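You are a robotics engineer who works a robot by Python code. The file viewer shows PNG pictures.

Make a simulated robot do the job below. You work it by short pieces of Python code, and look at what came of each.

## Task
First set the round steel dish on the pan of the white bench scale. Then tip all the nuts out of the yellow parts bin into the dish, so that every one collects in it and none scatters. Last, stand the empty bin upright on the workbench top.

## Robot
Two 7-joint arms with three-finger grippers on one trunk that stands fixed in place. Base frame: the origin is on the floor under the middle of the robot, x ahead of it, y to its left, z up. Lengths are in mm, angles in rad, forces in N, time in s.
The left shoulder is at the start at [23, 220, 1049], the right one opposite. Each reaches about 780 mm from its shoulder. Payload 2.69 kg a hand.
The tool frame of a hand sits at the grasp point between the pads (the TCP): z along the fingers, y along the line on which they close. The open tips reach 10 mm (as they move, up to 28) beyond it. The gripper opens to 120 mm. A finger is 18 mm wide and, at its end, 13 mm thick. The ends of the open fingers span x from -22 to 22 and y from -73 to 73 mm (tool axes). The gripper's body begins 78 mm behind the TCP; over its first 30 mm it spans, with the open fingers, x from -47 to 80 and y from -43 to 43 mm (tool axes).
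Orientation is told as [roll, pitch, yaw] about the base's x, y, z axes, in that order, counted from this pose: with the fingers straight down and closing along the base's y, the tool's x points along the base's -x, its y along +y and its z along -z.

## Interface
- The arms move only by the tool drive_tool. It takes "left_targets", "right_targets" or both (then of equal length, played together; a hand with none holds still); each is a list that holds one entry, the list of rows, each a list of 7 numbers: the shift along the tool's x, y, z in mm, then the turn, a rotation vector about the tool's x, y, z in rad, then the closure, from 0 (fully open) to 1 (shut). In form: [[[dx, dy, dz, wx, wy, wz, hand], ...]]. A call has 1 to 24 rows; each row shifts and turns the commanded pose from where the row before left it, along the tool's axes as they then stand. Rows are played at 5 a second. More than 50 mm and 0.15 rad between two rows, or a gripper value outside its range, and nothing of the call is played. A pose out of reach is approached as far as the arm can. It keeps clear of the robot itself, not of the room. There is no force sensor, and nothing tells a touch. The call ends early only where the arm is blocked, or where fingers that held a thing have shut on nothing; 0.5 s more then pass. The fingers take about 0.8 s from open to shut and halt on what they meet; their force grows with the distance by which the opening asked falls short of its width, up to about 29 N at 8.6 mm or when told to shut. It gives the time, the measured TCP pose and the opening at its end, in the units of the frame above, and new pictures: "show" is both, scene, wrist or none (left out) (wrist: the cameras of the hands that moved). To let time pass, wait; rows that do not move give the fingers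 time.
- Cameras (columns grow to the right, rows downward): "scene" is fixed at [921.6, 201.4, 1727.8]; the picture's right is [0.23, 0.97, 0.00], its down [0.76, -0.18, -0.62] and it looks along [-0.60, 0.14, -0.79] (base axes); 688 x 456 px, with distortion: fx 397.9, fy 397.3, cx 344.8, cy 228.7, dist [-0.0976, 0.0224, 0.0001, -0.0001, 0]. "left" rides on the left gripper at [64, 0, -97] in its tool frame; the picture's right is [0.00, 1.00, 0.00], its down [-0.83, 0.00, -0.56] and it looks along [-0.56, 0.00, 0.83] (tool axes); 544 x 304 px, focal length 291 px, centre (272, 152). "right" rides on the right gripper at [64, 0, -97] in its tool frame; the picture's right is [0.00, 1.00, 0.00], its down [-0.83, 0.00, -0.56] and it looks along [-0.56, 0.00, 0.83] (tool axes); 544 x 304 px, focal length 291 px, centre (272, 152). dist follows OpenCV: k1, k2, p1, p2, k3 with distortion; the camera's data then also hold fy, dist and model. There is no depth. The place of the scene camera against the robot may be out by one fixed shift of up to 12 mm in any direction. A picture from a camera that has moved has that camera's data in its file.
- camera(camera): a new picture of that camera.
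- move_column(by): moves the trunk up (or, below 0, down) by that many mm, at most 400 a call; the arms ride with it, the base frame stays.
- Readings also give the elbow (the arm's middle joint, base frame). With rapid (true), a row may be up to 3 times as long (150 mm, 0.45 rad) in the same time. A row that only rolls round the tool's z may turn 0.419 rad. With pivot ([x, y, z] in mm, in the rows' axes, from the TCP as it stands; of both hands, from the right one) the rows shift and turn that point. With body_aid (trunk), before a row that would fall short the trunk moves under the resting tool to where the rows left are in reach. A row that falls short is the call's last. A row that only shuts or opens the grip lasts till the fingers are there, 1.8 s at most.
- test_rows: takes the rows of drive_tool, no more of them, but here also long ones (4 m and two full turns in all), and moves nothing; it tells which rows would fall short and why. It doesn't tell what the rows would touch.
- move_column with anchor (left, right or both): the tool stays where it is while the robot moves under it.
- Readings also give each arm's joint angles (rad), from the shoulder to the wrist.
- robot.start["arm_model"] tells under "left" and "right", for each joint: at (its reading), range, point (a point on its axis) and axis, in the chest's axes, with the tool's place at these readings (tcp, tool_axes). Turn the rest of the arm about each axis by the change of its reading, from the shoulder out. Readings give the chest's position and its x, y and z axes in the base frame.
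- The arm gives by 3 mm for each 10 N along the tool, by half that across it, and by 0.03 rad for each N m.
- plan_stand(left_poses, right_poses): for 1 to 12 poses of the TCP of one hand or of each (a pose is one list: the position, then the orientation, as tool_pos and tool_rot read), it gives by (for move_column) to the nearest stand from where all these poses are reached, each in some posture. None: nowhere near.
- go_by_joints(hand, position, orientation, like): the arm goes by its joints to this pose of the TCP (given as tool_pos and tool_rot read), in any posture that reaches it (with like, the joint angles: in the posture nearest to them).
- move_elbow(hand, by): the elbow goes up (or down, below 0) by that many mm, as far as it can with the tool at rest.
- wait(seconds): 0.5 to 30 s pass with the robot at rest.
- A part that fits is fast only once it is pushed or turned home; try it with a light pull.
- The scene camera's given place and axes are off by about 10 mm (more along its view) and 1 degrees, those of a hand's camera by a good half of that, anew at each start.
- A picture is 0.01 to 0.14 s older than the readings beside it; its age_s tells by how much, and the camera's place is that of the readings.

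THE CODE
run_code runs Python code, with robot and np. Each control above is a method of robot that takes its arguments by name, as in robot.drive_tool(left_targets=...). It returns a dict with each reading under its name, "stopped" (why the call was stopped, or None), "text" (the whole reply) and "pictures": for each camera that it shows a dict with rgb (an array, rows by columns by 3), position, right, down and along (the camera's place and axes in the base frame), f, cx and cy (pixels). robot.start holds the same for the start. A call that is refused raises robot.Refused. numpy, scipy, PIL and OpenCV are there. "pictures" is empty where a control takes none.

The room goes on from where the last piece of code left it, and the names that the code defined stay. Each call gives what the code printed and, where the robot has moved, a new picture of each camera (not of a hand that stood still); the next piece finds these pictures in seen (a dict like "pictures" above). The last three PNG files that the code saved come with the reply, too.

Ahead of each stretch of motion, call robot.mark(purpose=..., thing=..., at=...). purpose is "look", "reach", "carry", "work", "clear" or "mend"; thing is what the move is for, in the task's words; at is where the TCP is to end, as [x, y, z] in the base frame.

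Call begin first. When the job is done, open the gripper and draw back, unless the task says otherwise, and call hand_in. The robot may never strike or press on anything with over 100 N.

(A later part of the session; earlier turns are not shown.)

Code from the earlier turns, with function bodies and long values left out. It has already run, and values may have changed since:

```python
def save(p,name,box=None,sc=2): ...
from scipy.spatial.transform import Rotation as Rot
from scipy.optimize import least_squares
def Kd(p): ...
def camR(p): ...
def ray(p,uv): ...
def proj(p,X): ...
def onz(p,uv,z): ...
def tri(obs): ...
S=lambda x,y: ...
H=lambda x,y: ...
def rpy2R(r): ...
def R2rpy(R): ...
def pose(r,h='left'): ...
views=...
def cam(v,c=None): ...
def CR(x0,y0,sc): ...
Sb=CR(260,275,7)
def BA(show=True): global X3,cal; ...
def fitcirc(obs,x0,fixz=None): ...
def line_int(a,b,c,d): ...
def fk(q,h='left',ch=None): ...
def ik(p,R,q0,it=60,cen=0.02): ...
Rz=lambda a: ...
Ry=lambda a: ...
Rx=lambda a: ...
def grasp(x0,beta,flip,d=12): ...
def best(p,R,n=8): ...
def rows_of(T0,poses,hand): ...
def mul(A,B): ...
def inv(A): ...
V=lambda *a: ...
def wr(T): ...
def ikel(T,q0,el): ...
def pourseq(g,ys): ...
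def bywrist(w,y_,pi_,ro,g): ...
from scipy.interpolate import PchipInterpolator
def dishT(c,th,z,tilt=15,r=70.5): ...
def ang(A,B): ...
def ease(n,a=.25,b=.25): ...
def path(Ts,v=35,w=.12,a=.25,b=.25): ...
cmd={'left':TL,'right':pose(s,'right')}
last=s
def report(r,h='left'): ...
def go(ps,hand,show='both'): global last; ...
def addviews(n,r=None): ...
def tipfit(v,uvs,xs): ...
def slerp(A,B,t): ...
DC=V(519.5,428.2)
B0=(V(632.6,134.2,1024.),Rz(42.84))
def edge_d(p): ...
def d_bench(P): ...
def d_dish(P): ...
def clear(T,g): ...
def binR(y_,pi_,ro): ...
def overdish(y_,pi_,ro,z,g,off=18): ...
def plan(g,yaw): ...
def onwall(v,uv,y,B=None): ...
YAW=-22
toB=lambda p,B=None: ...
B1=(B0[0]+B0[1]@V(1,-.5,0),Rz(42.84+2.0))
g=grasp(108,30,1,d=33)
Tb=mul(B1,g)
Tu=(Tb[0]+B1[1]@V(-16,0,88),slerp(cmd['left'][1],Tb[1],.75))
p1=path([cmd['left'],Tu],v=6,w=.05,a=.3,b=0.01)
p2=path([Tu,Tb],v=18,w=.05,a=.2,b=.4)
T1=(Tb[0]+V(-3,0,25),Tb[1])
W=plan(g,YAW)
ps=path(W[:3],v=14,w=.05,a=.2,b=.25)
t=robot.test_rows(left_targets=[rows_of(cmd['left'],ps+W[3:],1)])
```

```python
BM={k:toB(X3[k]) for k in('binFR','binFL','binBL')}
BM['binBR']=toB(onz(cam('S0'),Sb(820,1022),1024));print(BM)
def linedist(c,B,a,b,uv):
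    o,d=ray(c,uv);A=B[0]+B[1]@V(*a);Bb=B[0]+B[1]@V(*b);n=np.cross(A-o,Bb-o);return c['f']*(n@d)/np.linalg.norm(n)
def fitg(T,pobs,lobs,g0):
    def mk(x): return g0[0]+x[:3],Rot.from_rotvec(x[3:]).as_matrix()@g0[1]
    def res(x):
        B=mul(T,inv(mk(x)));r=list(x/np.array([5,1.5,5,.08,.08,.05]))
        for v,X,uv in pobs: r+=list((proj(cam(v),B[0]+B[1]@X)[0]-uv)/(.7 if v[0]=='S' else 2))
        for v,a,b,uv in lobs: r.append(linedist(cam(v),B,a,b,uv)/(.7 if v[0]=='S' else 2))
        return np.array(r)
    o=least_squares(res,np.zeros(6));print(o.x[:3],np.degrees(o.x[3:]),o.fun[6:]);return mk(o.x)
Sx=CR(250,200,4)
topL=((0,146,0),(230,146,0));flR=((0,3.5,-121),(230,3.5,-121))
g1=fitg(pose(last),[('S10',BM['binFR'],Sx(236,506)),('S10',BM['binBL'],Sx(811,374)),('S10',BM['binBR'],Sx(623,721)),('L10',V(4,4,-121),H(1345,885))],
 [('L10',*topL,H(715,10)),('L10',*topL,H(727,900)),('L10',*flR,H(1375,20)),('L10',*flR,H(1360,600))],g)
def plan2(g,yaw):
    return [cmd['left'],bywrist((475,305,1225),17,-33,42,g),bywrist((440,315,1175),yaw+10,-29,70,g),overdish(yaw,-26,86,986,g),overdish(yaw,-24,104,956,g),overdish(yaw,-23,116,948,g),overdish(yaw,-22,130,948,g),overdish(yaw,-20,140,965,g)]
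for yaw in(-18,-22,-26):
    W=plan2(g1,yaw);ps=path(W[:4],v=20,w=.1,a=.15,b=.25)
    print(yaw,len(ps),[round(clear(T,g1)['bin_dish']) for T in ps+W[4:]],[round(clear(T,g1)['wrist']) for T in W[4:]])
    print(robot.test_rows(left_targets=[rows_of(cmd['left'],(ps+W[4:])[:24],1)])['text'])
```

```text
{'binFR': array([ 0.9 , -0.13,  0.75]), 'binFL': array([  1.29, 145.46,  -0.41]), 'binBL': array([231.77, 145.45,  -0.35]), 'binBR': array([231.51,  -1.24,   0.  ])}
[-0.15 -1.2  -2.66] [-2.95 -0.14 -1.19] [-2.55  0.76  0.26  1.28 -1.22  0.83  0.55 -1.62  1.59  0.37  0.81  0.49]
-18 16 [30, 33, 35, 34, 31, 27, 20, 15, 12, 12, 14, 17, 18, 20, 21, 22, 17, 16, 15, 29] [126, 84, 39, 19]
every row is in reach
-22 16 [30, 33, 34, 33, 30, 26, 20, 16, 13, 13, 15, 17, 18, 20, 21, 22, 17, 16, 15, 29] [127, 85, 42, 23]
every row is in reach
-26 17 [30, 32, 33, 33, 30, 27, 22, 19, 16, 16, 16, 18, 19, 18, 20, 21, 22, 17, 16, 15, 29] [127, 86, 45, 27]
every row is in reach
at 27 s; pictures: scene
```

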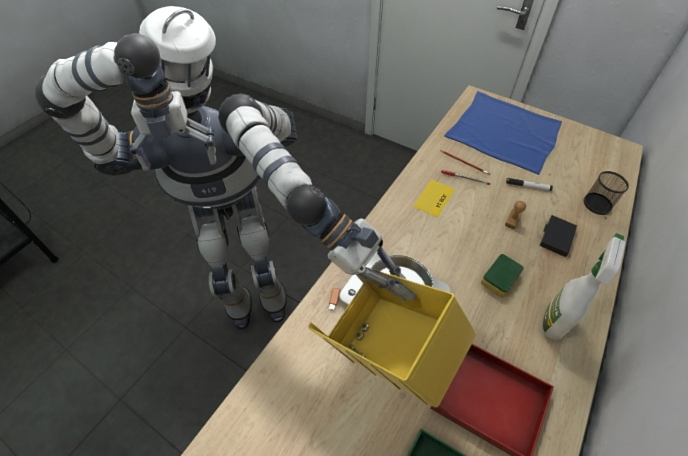

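```python
def overdish(y_,pi_,ro,z,g,off=14):
    R=binR(y_,pi_,ro);e=binR(y_,pi_,115)[:2,2];e=e/np.linalg.norm(e)
    return mul((np.r_[DC+off*e-5*Rz(y_)[:2,0],z],R),g)
YAW=-23
W=plan2(g1,YAW);W[1]=bywrist((475,305,1233),17,-33,42,g1);W[2]=bywrist((440,315,1187),YAW+10,-29,70,g1)
ps=path(W[:4],v=18,w=.085,a=.15,b=.3)
print(len(ps),[round(clear(T,g1)['bin_dish']) for T in ps+W[4:]])
t=robot.test_rows(left_targets=[rows_of(cmd['left'],(ps+W[4:])[:24],1)]);print(t['text'])
if 'every row' in t['text']:
    go(ps,1);addviews(11);save(last['pictures']['left'],'a.png',None,3);save(last['pictures']['scene'],'b.png',(250,170,520,426),4)
    r=robot.camera(camera='right');views['R11']=('right',r['pictures']['right'],pose(last,'right'));save(r['pictures']['right'],'c.png',None,3)
```

```text
19 [30, 33, 36, 37, 37, 34, 31, 26, 23, 22, 22, 25, 28, 28, 26, 24, 22, 22, 22, 16, 18, 17, 31]
every row is in reach
stopped None pos [ 561.4  446.3 1161.3] err [-0.51  1.39  0.42] 0.008 grip 3.4 q [2.861, -0.133, -0.45, 1.843, -2.676, -0.794, -1.157] elbow [193.5, 195.4, 1284.1] chest [5.2, 0.2, 1053.5]
at 33 s; pictures: scene, left, a.png, b.png, c.png
```

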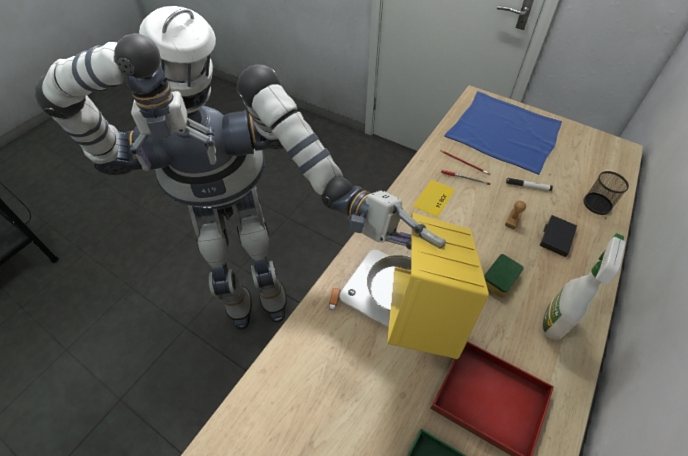

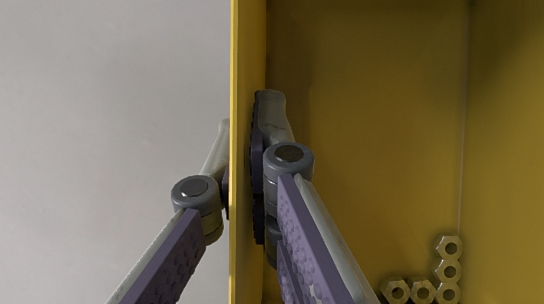

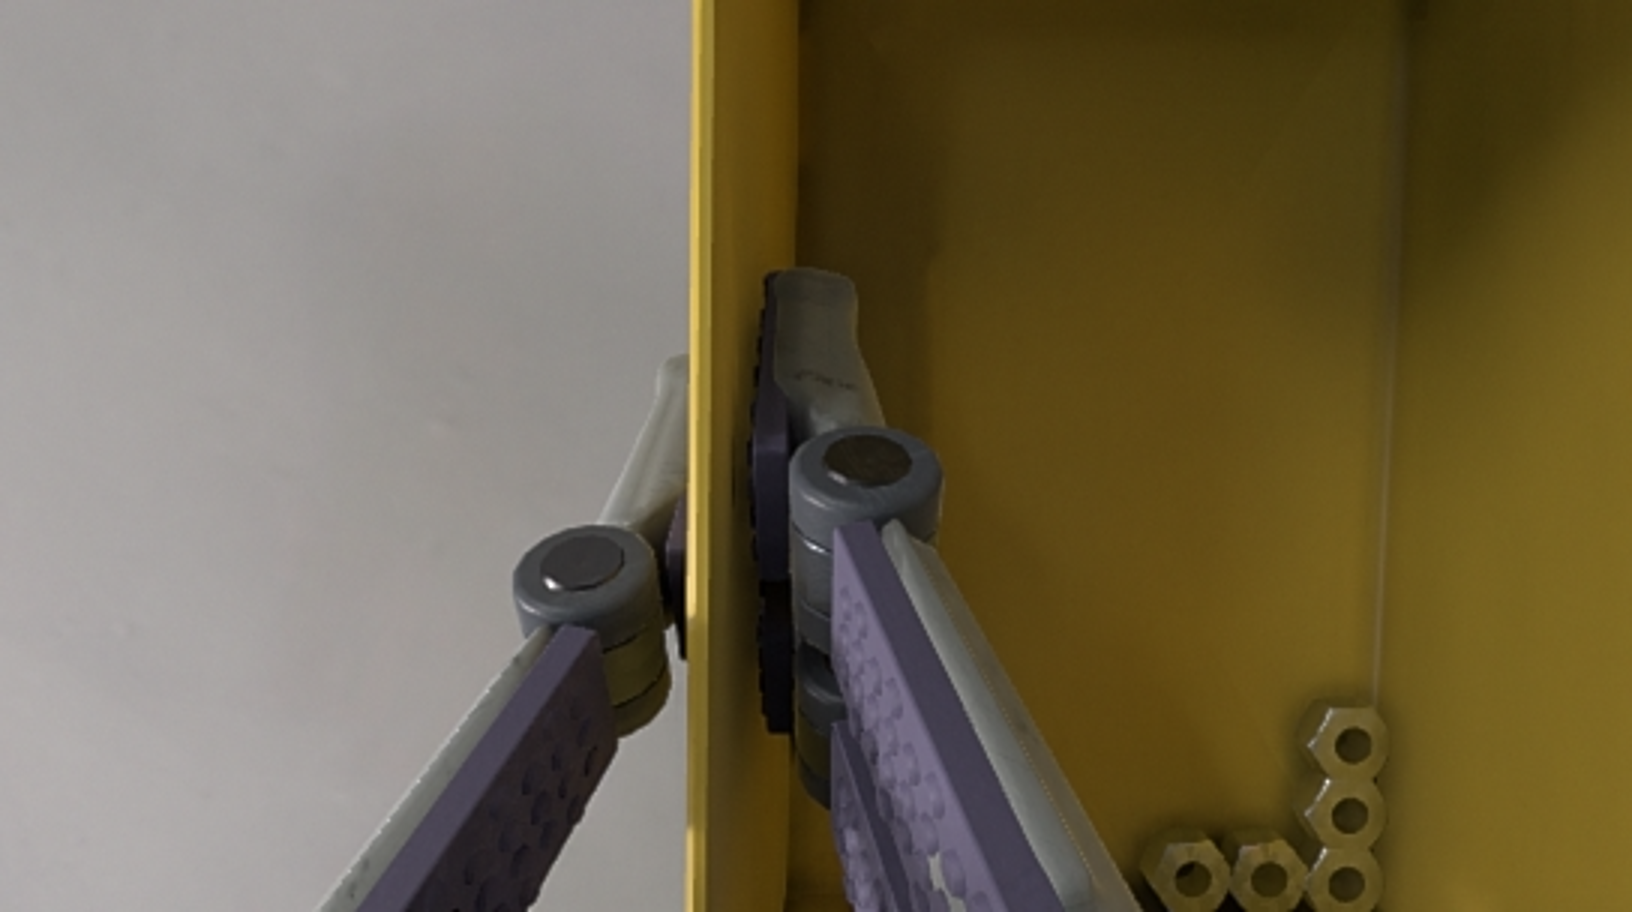

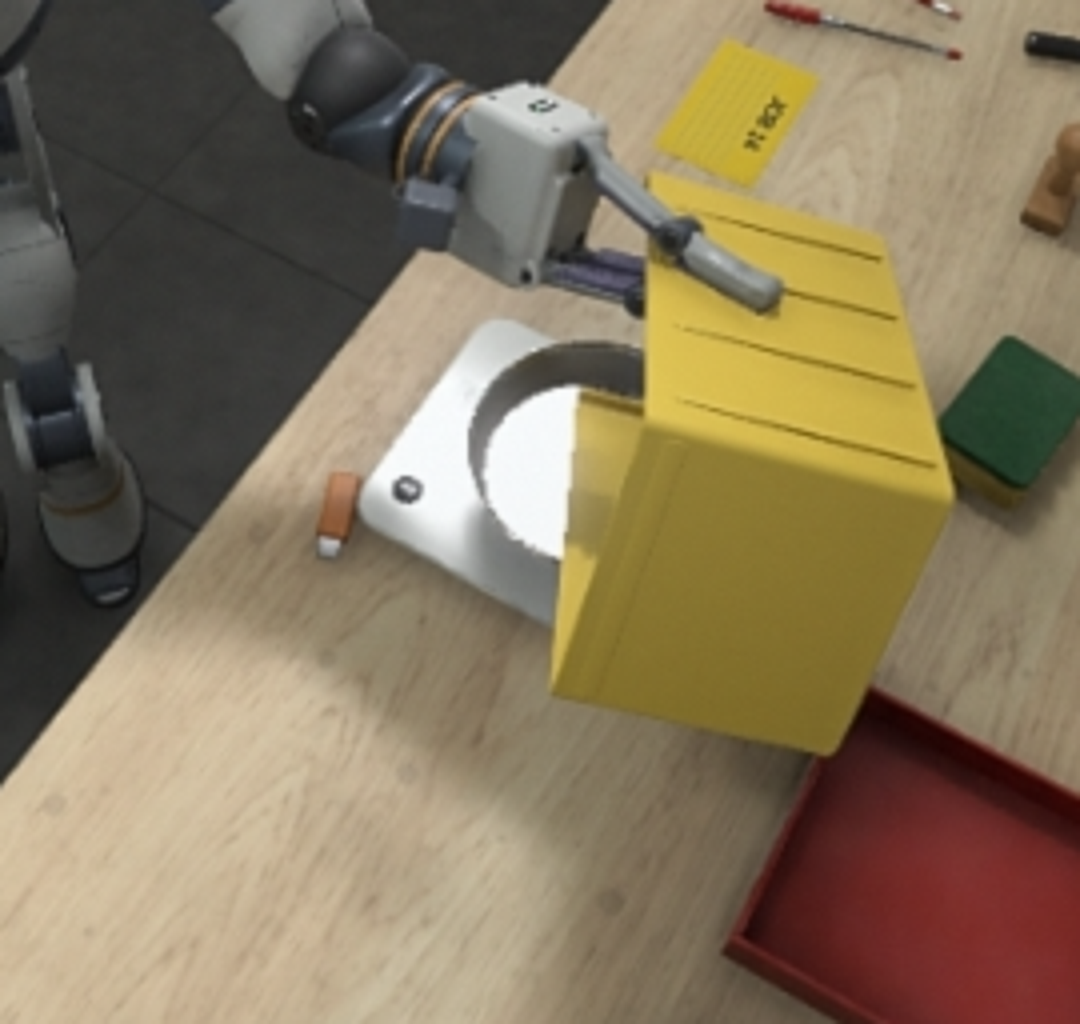

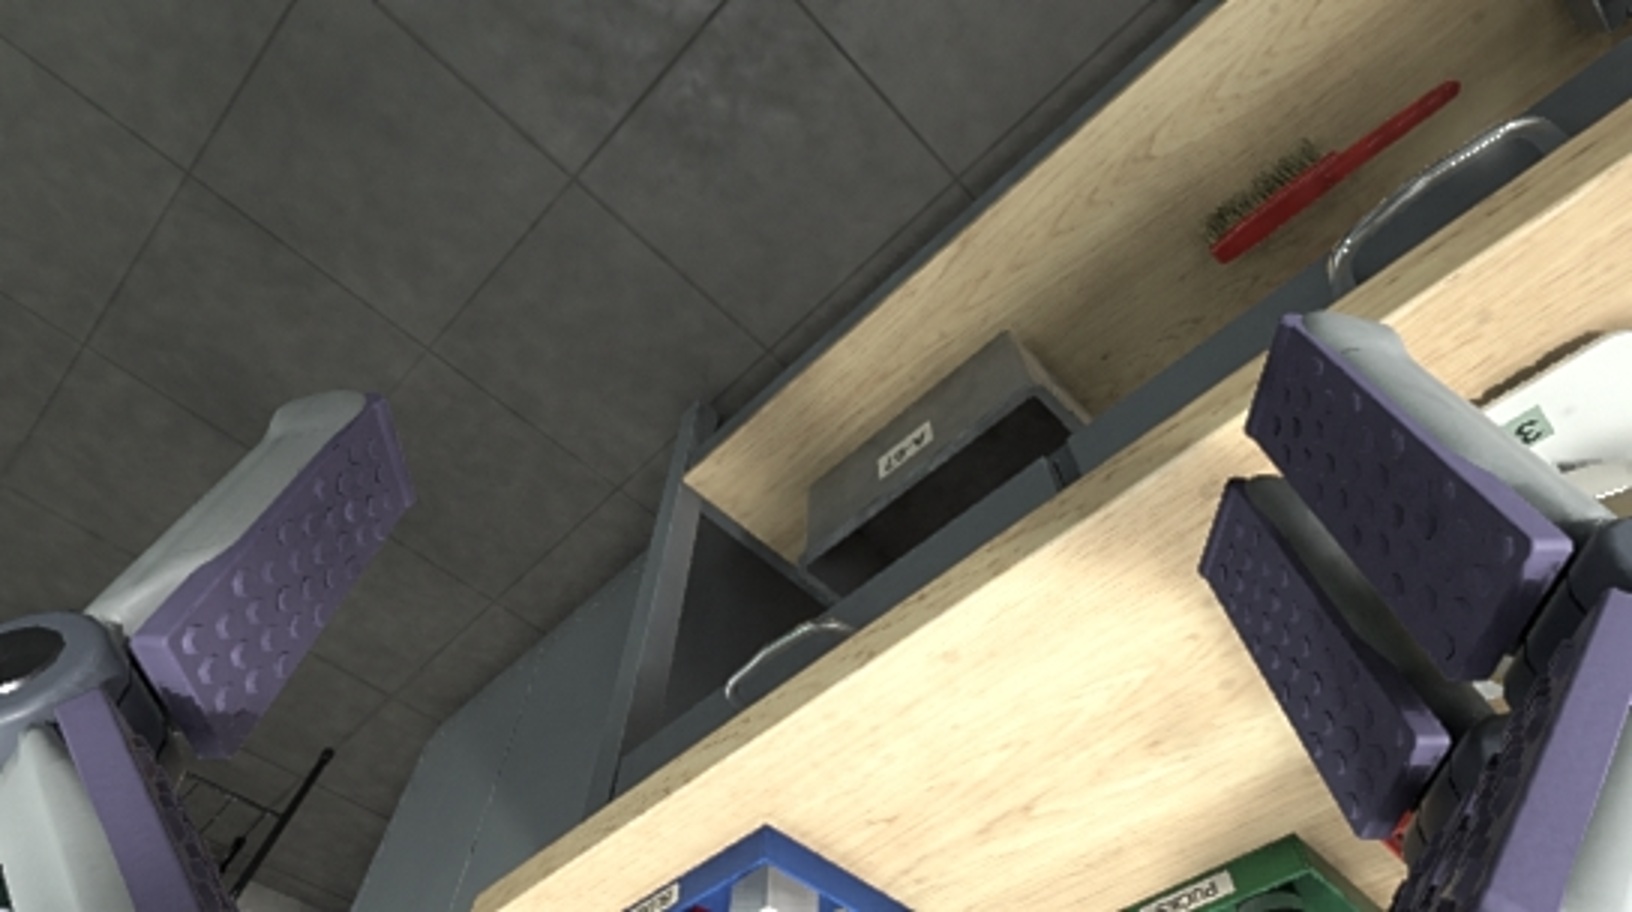

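```python
Sx=CR(250,170,4)
g2=fitg(pose(last),[('S11',V(1,0,0),Sx(579,398)),('S11',BM['binFL'],Sx(650,174)),('S11',BM['binBL'],Sx(643,425)),('S11',BM['binBR'],Sx(553,692)),('S11',V(231.5,-1,-123),Sx(833,755)),('S11',V(231.5,145.5,-123),Sx(951,500))],
 [('L11',*topL,H(703,10)),('L11',*topL,H(698,900)),('L11',*flR,H(1401,100)),('L11',*flR,H(1377,680))],g)
B=mul(pose(last),inv(g2));print(B[0],Rot.from_matrix(B[1]).as_euler('ZYX',degrees=True))
def pourT(ro,g):
    z=PchipInterpolator([83,92,100,108,116,130,140],[985,971,959,950,947,947,962])(ro)
    return overdish(YAW,np.interp(ro,[83,104,130,140],[-26,-24,-22,-20]),ro,z,g)
ros=[85,89,93,97,100.5,103.5,106,108,110,111.5,113,114.5,116,117.5,119,120.5,122,123]
ps=[pourT(r_,g2) for r_ in ros]
d0=cmd['left'][0]-pourT(83,g2)[0];print(d0,ang(cmd['left'][1],pourT(83,g2)[1]))
print([round(clear(T,g2)['bin_dish']) for T in ps],clear(ps[-1],g2))
print(np.array(rows_of(cmd['left'],ps,1))[:4])
print(robot.test_rows(left_targets=[rows_of(cmd['left'],ps+[pourT(130,g2),pourT(138,g2)],1)])['text'])
```

```text
[ 3.44 -1.3  -1.38] [-1.03 -0.37  1.  ] [-0.13  0.14 -0.43 -2.09  0.18 -0.98 -0.54  0.74 -1.05  2.1   1.27 -1.16 -1.35 -0.07  0.05  1.11]
[500.87 417.57 987.96] [-22.87 -24.07  83.73]
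[-6.37 -3.91  1.71] 0.04291475284100391
[16, 15, 15, 14, 14, 14, 14, 16, 17, 18, 18, 18, 17, 17, 17, 17, 17, 17] {'bin_bench': np.float64(45.45077009330464), 'bin_dish': np.float64(16.97808547810434), 'hand': np.float64(94.07020307482844), 'wrist': np.float64(52.92792559119961), 'reach': np.float64(397.986357547377)}
[[ 1.11  4.69  2.7   0.03  0.   -0.02  1.  ]
 [ 3.22  4.41 -9.19  0.06  0.    0.04  1.  ]
 [ 3.52  4.39 -9.53  0.06  0.    0.04  1.  ]
 [ 3.75  4.47 -9.9   0.06  0.    0.04  1.  ]]
every row is in reach
at 33 s; pictures: scene
```

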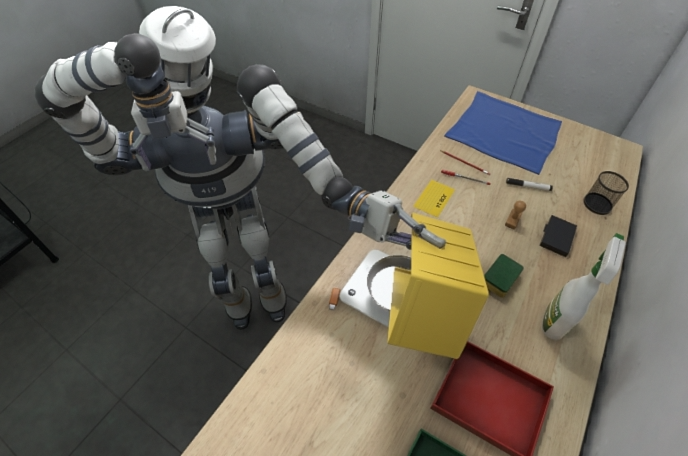

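```python
def pourT(ro,g):
    z=PchipInterpolator([83,92,100,108,116,130,140],[987,972,959,950,946,946,962])(ro)
    return overdish(YAW,np.interp(ro,[83,104,130,140],[-24,-23.5,-22,-20]),ro,z,g,off=18)
ros=[85.5,89,93,97,100.5,103.5,106,108,109.5,111,112.5,114,115.3,116.6,117.9,119.2,120.5,121.8,123,124]
ps=[pourT(r_,g2) for r_ in ros]
d0=cmd['left'][0]-pourT(83.7,g2)[0]
ps=[(T[0]+d0*max(0,1-(i+.6)/4),T[1]) for i,T in enumerate(ps)]
t=robot.test_rows(left_targets=[rows_of(cmd['left'],ps,1)]);print(t['text'],[round(clear(T,g2)['bin_dish']) for T in ps])
if 'every row' in t['text']:
    robot.mark(purpose='work',thing='nuts from the yellow parts bin into the dish',at=[float(x) for x in ps[-1][0]])
    go(ps,1);addviews(12);save(last['pictures']['left'],'a.png',None,3);save(last['pictures']['scene'],'b.png',(230,170,500,426),4)
```

```text
every row is in reach [19, 18, 16, 15, 14, 15, 16, 17, 18, 18, 17, 16, 16, 16, 15, 15, 15, 15, 15, 15]
stopped None pos [ 536.1  345.5 1117.7] err [-0.45  0.73  0.6 ] 0.006 grip 3.4 q [2.463, -0.283, -0.278, 1.78, -2.246, -1.676, -1.56] elbow [267.3, 147.7, 1192.6] chest [4.7, -0.1, 1052.7]
at 37 s; pictures: scene, left, a.png, b.png
```

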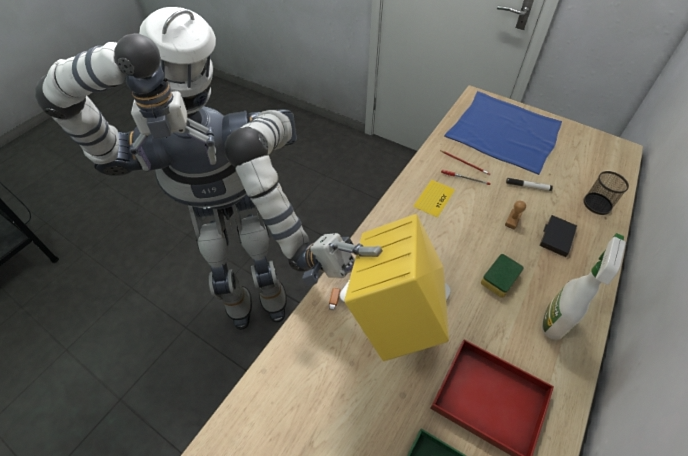

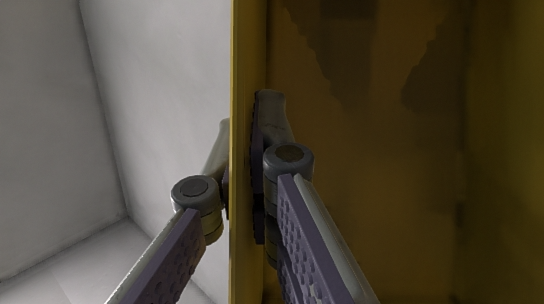

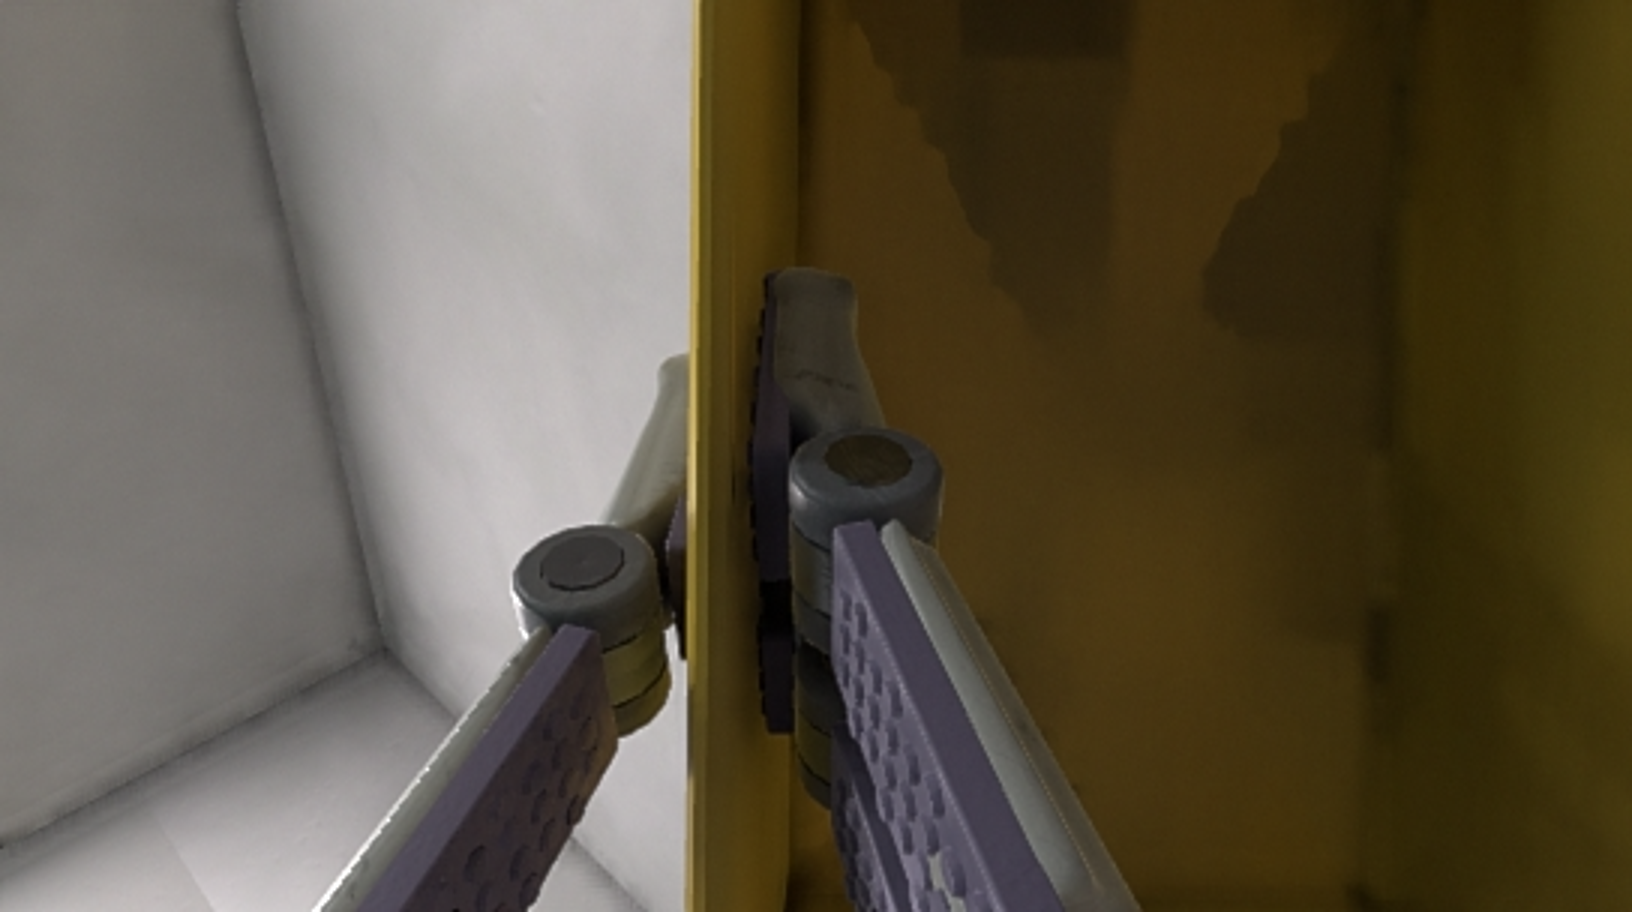

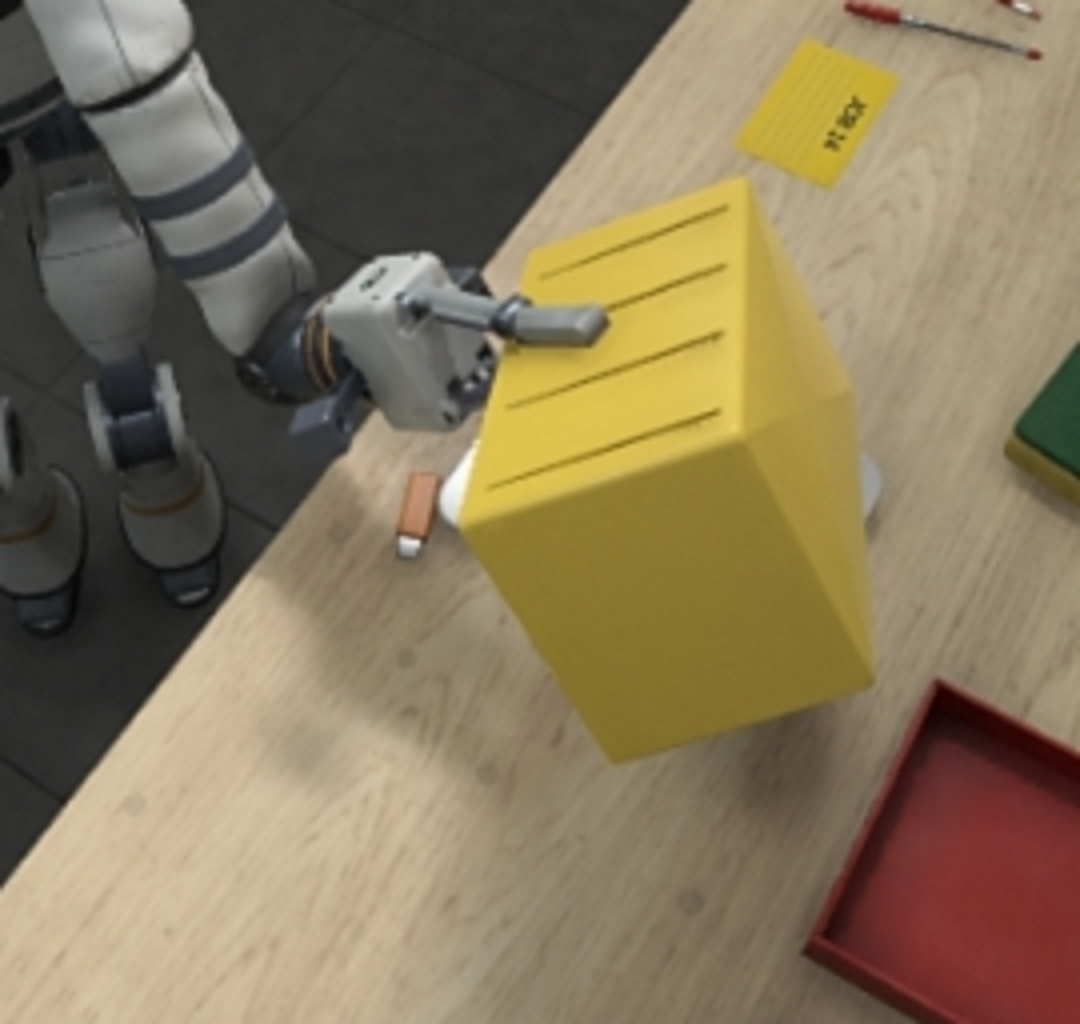

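```python
ps=[pourT(r_,g2) for r_ in[125,126.5,128,129.7,131.4,133,134.3,135,135,135]]
t=robot.test_rows(left_targets=[rows_of(cmd['left'],ps,1)]);print(t['text'],clear(ps[-1],g2))
if 'every row' in t['text'] and clear(ps[-1],g2)['wrist']>20:
    go(ps,1);addviews(13)
    r=robot.camera(camera='right');save(r['pictures']['right'],'c.png',(300,60,544,304),4)
Wb=[cmd['left'],overdish(YAW,-22,115,968,g2),overdish(YAW,-22,95,990,g2),overdish(YAW+4,-22,78,1025,g2)]
psb=path(Wb,v=25,w=.12,a=.25,b=.2)
print(len(psb),[round(clear(T,g2)['bin_dish']) for T in psb],robot.test_rows(left_targets=[rows_of(cmd['left'],psb,1)])['text'])
```

```text
every row is in reach {'bin_bench': np.float64(49.84638456594837), 'bin_dish': np.float64(18.738901456849153), 'hand': np.float64(75.88192786521768), 'wrist': np.float64(20.066717782117536), 'reach': np.float64(418.56564900026433)}
stopped None pos [ 534.8  319.1 1108.7] err [ 0.59  1.17 -0.62] 0.005 grip 3.4 q [2.323, -0.281, -0.276, 1.662, -2.241, -1.859, -1.696] elbow [283.3, 144.5, 1161.7] chest [3.2, 0.8, 1054.4]
11 [20, 23, 28, 33, 39, 38, 37, 39, 43, 47, 48] every row is in reach
at 39 s; pictures: scene, left, c.png
```

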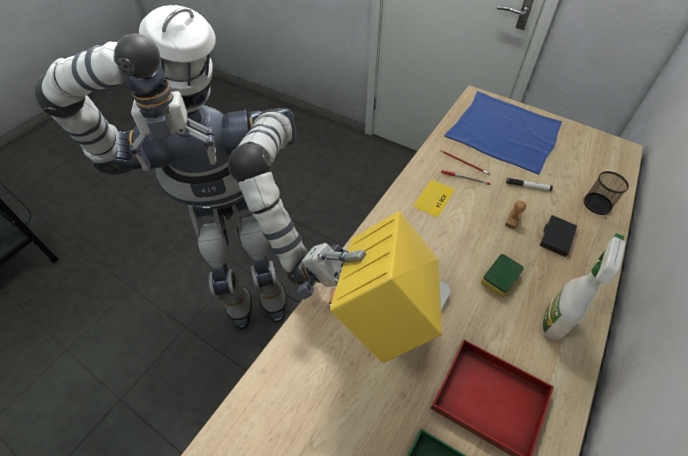

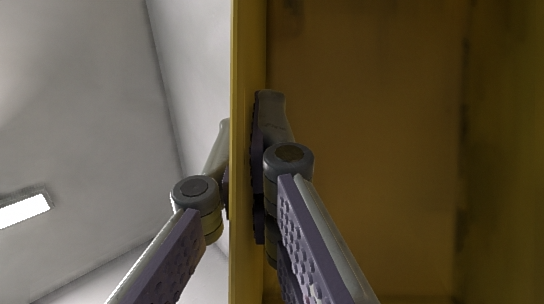

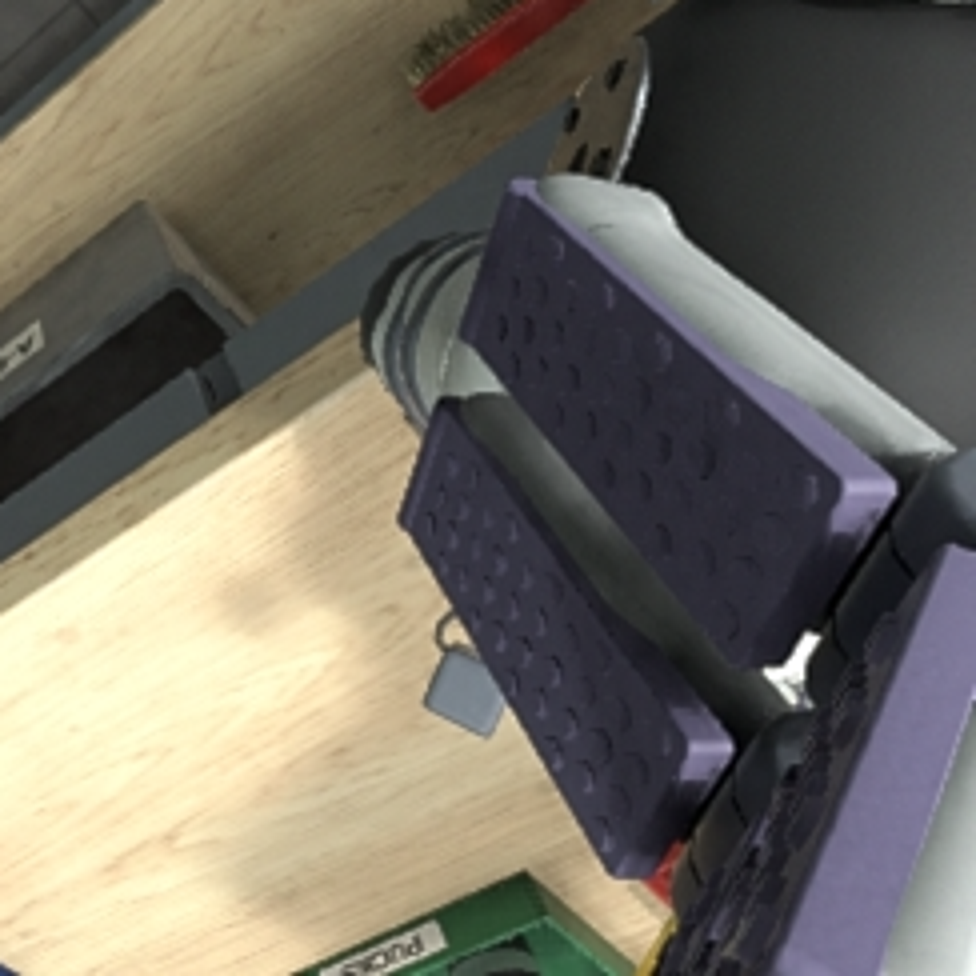

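```python
Tset=mul(B0,g1)
robot.mark(purpose='carry',thing='empty yellow parts bin',at=[float(x) for x in Tset[0]])
go(psb,1);addviews(14);save(last['pictures']['scene'],'b.png',(310,190,500,380),6)
```

```text
stopped None pos [ 584.5  459.3 1191.3] err [ 1.1   0.3  -0.04] 0.006 grip 3.4 q [2.962, 0.101, -0.25, 1.642, -2.456, -0.66, -1.679] elbow [169.3, 255.8, 1297.2] chest [5.9, 0.8, 1053.6]
at 42 s; pictures: scene, left, b.png
```

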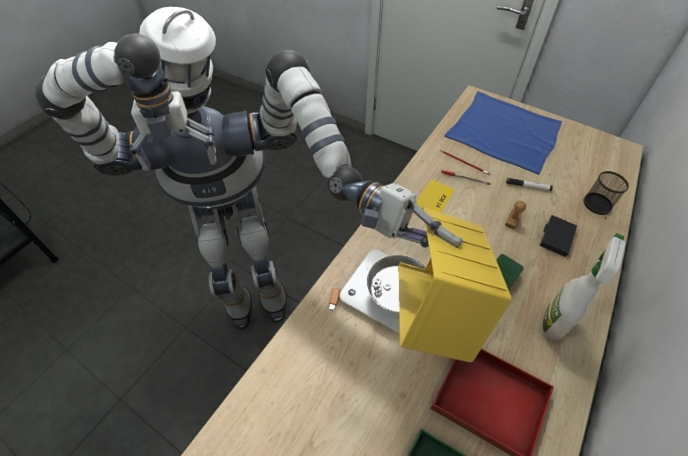

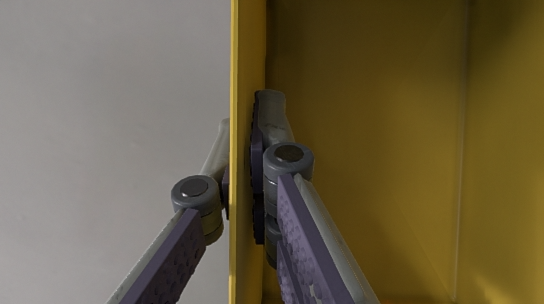

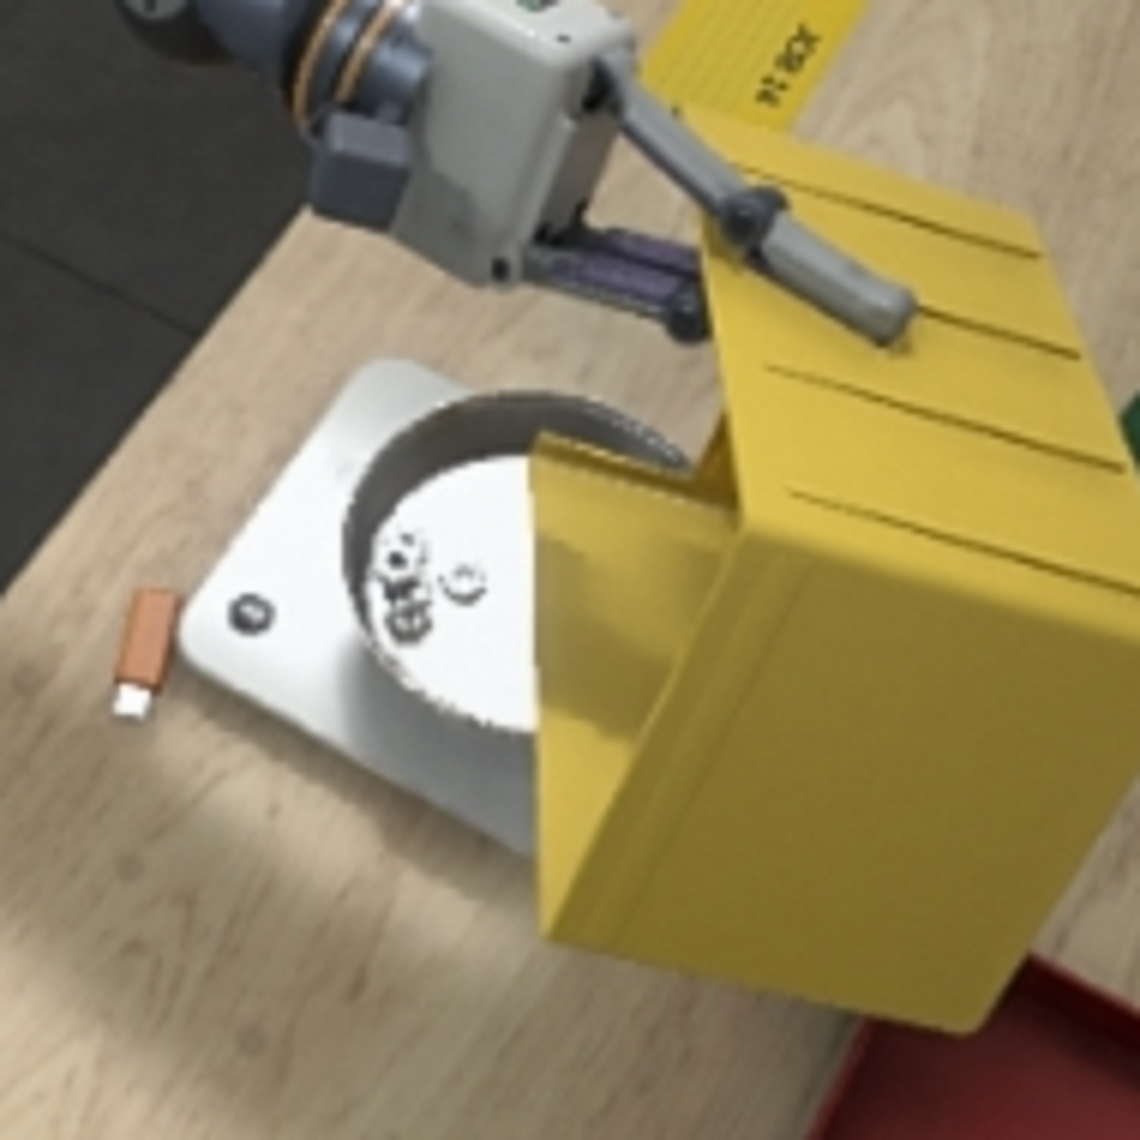

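```python
g3=((g1[0]+g2[0])/2,Rot.from_rotvec(np.radians([-2.8,-.3,-.5])).as_matrix()@g[1])
BH=(B0[0]+V(1,-3,0),Rz(43))
Tset=mul(BH,g3)
Wc=[cmd['left'],bywrist((465,305,1240),14,-20,44,g3),bywrist((490,240,1245),36,-8,13,g3),mul((BH[0]+V(-8,0,48),binR(42,-1,1)),g3),(Tset[0]+V(0,0,11),Tset[1])]
ps=path(Wc,v=26,w=.115,a=.15,b=.3)
print(len(ps),[(round(clear(T,g3)['bin_dish']),round(clear(T,g3)['bin_bench']),round(clear(T,g3)['reach'])) for T in ps])
t=robot.test_rows(left_targets=[rows_of(cmd['left'],ps+[Tset],1)]);print(t['text'])
if 'every row' in t['text'] and min(clear(T,g3)['bin_dish'] for T in ps)>18:
    go(ps,1);addviews(15);save(last['pictures']['left'],'a.png',None,3);save(last['pictures']['scene'],'b.png',(260,200,470,440),5)
```

```text
20 [(47, 99, 425), (41, 93, 429), (28, 83, 437), (18, 73, 448), (19, 65, 460), (16, 58, 471), (10, 52, 483), (4, 47, 492), (-3, 43, 498), (5, 39, 502), (20, 37, 503), (30, 38, 505), (29, 41, 506), (39, 48, 515), (33, 51, 527), (69, 44, 528), (71, 31, 527), (72, 20, 525), (72, 13, 523), (72, 11, 523)]
every row is in reach
at 42 s; pictures: scene
```

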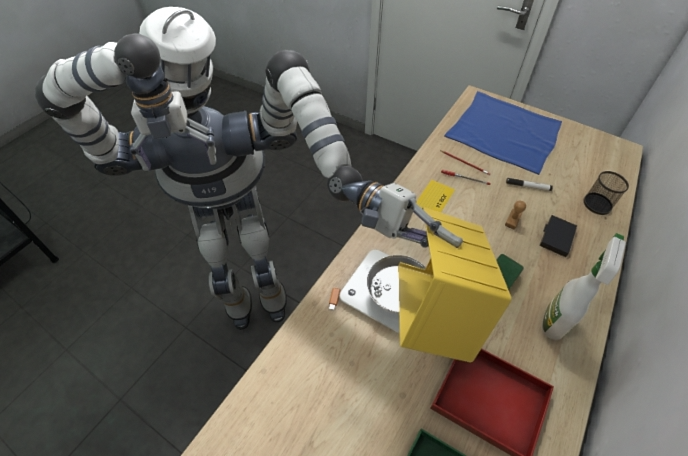

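```python
cands=[]
for w1,p1_,w2,p2_ in[((460,300,1255),-28,(480,245,1255),-16),((455,290,1265),-24,(480,235,1262),-12),((465,305,1245),-32,(482,240,1245),-22)]:
    Wc=[cmd['left'],bywrist(w1,14,p1_,44,g3),bywrist(w2,36,p2_,13,g3),mul((BH[0]+V(-8,0,48),binR(42,-3,1)),g3),(Tset[0]+V(0,0,11),Tset[1])]
    ps=path(Wc,v=26,w=.115,a=.15,b=.3);cands.append(ps)
    print(len(ps),[(round(clear(T,g3)['bin_dish']),round(clear(T,g3)['bin_bench'])) for T in ps])
    print(robot.test_rows(left_targets=[rows_of(cmd['left'],ps+[Tset],1)])['text'])
```

```text
20 [(48, 99), (44, 96), (37, 91), (30, 87), (28, 83), (28, 82), (26, 82), (25, 81), (32, 76), (39, 69), (42, 63), (41, 60), (44, 60), (47, 58), (37, 52), (69, 41), (71, 29), (72, 19), (72, 13), (72, 11)]
every row is in reach
20 [(48, 99), (44, 96), (36, 91), (32, 87), (37, 84), (38, 82), (35, 82), (25, 82), (33, 78), (45, 72), (52, 66), (52, 62), (47, 61), (49, 59), (37, 52), (69, 41), (71, 29), (72, 19), (72, 13), (72, 11)]
every row is in reach
20 [(48, 99), (45, 96), (39, 91), (32, 87), (28, 84), (27, 83), (29, 83), (35, 82), (40, 76), (41, 69), (39, 63), (37, 61), (48, 60), (47, 58), (37, 52), (69, 41), (70, 28), (71, 19), (72, 13), (72, 11)]
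every row is in reach
at 42 s; pictures: scene
```

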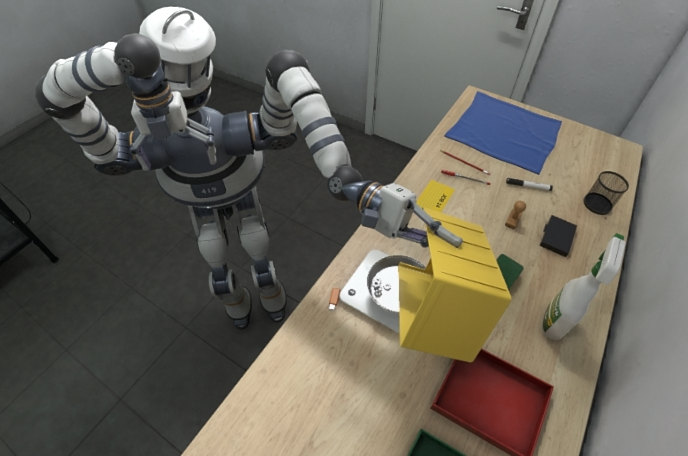

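```python
go(cands[0],1);addviews(15);save(last['pictures']['left'],'a.png',None,3);save(last['pictures']['scene'],'b.png',(260,200,470,440),5)
```

```text
stopped None pos [614.4 313.4 999.3] err [-0.67  1.56 -0.68] 0.003 grip 3.4 q [2.562, 0.169, 0.237, 0.977, -0.726, -1.0, -2.115] elbow [258.5, 263.5, 1220.9] chest [5.6, 0.8, 1053.9]
at 46 s; pictures: scene, left, a.png, b.png
```

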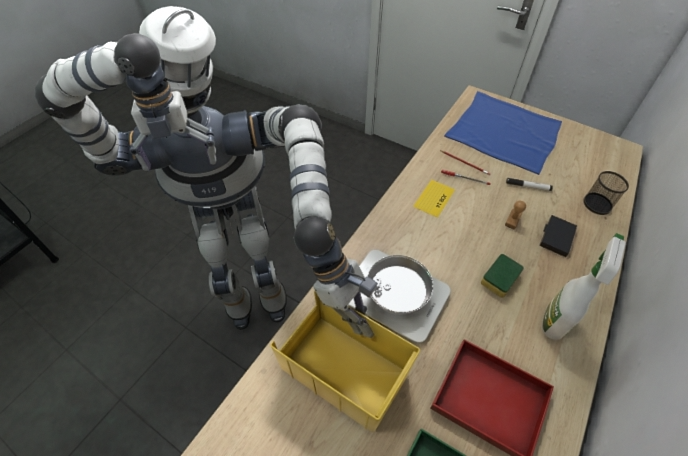

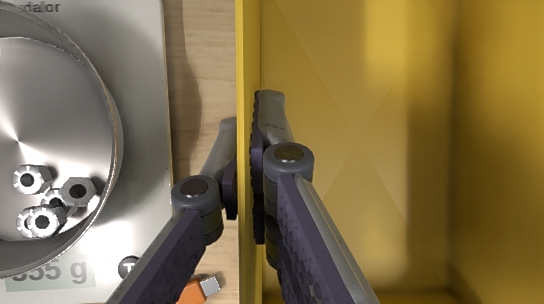

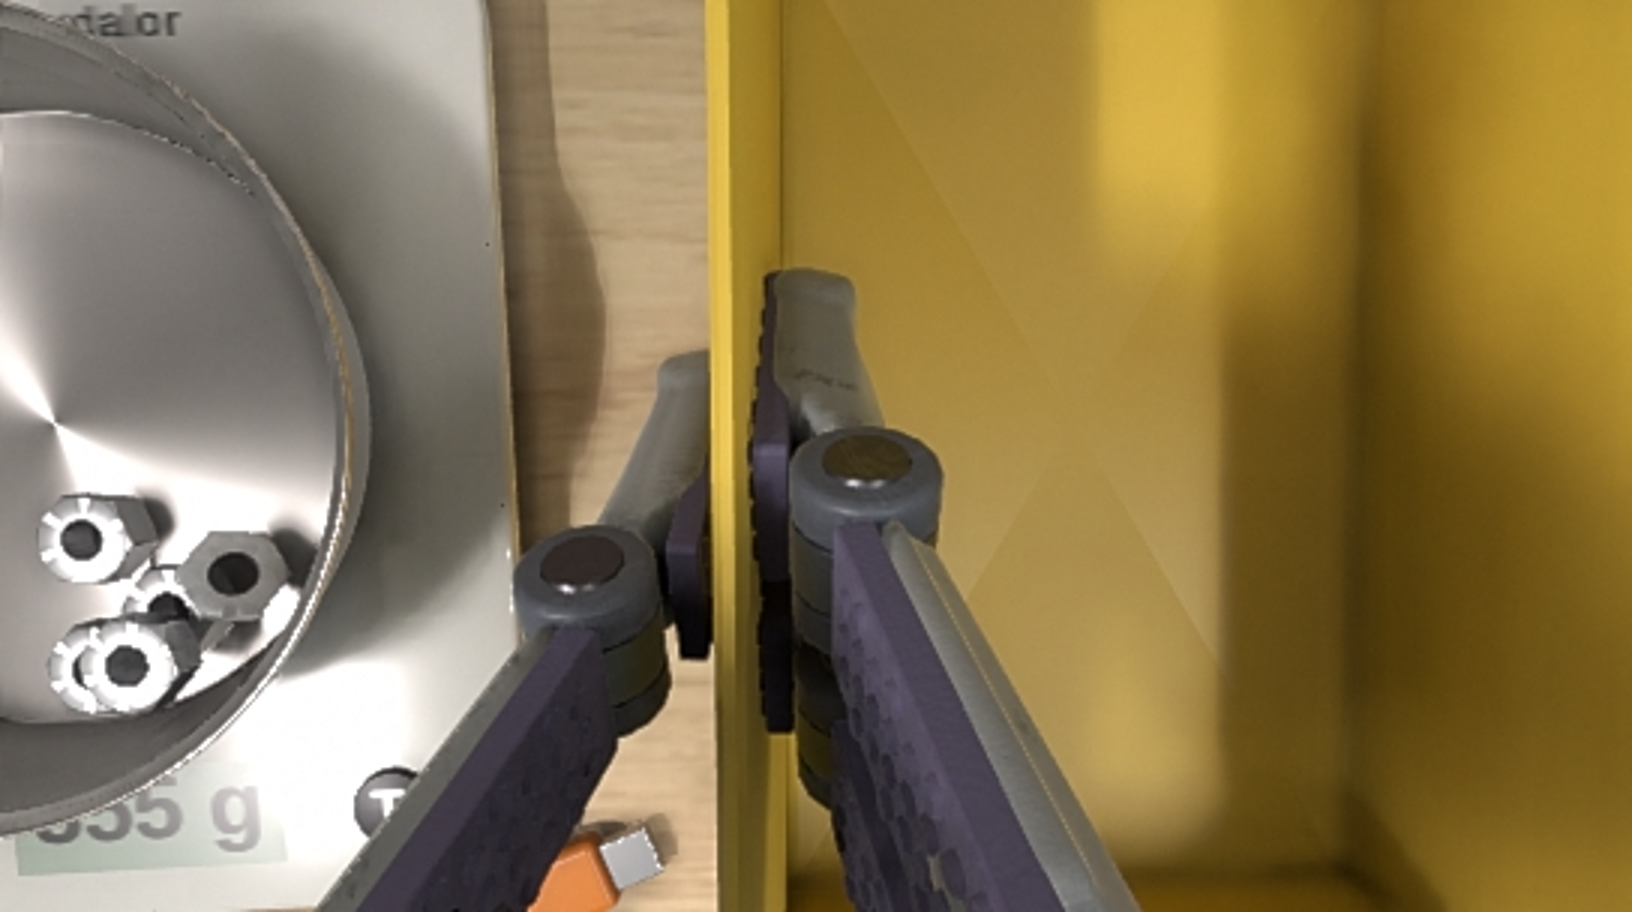

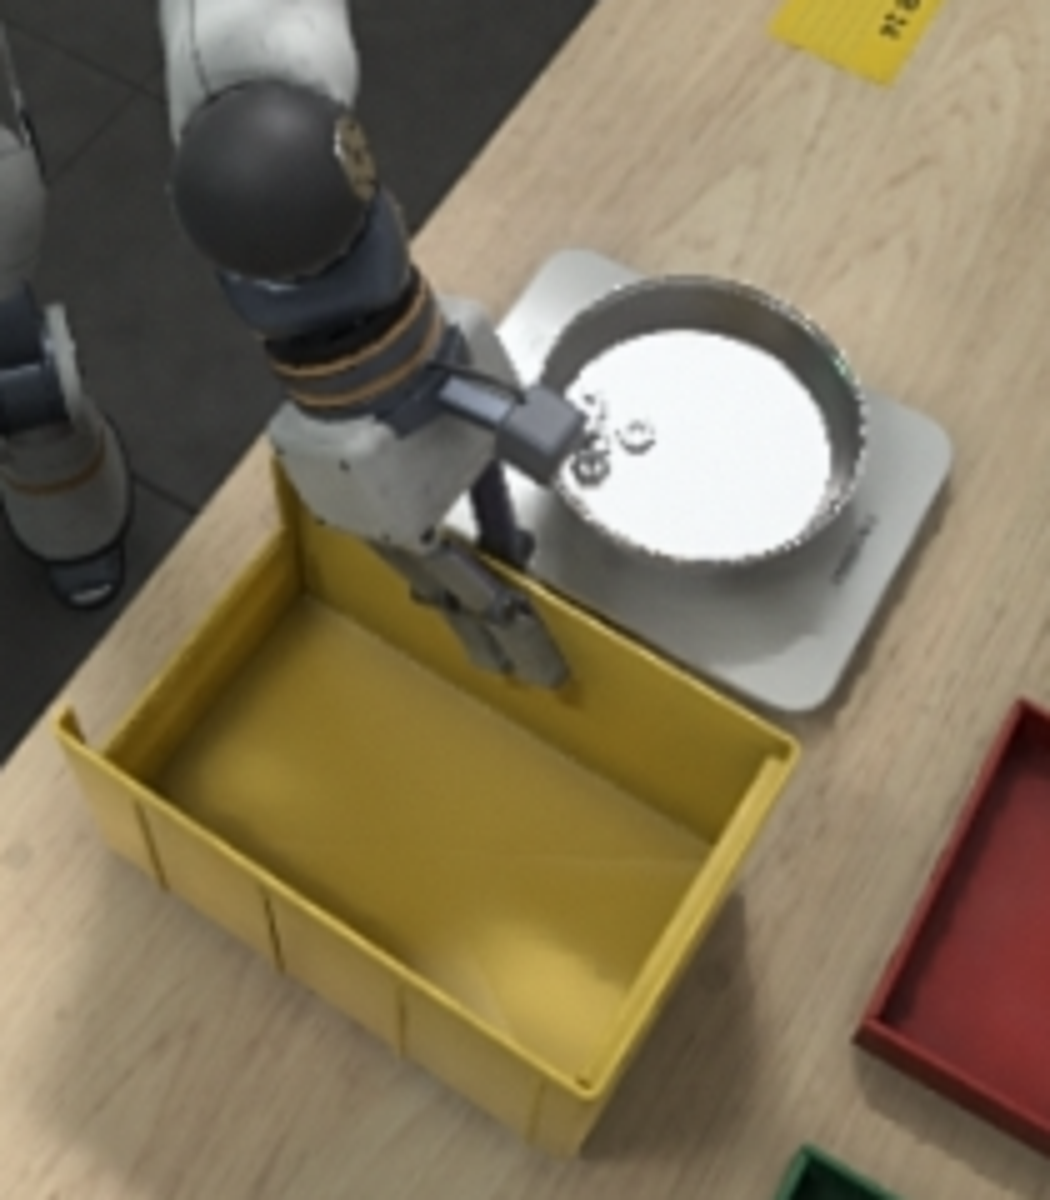

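```python
Td=(V(*Tset[0][:2],990.),Tset[1])
pd=path([cmd['left'],Td],v=5,a=.1,b=.5)
Wr=[Td,(Td[0]+BH[1]@V(-30,0,80),Td[1]),(Td[0]+BH[1]@V(-85,25,150),Td[1])]
pr=path(Wr,v=30)
t=robot.test_rows(left_targets=[rows_of(cmd['left'],pd+pr,1)]);print(t['text'],len(pr))
go(pd+[Td],[1]*len(pd)+[.55],show=None)
if 'every row' in t['text'] and not last['stopped'] and last['left_grip_width']>40:
    robot.mark(purpose='clear',thing='empty yellow parts bin',at=[float(x) for x in Wr[-1][0]])
    go(pr,[.55]*2+list(np.linspace(.45,0,len(pr)-3))+[0]);addviews(16)
    save(last['pictures']['left'],'a.png',None,3)
    save(np.hstack([views[v][1]['rgb'][70:456,230:660] for v in('S0','S16')]),'b.png',None,2)
```

```text
every row is in reach 8
stopped None pos [616.2 312.5 988.8] err [ 1.13  0.66 -1.2 ] 0.006 grip 54.3 q [2.55, 0.166, 0.23, 0.993, -0.731, -0.972, -2.096] elbow [259.6, 261.3, 1216.8] chest [5.5, 0.6, 1053.9]
stopped None pos [ 535.3  272.  1141.1] err [-0.55 -0.15  1.1 ] 0.003 grip 119.7 q [2.908, 0.143, 0.319, 1.08, -0.682, -1.285, -2.129] elbow [181.2, 253.9, 1289.2] chest [5.0, 0.0, 1053.9]
at 50 s; pictures: scene, left, a.png, b.png
```

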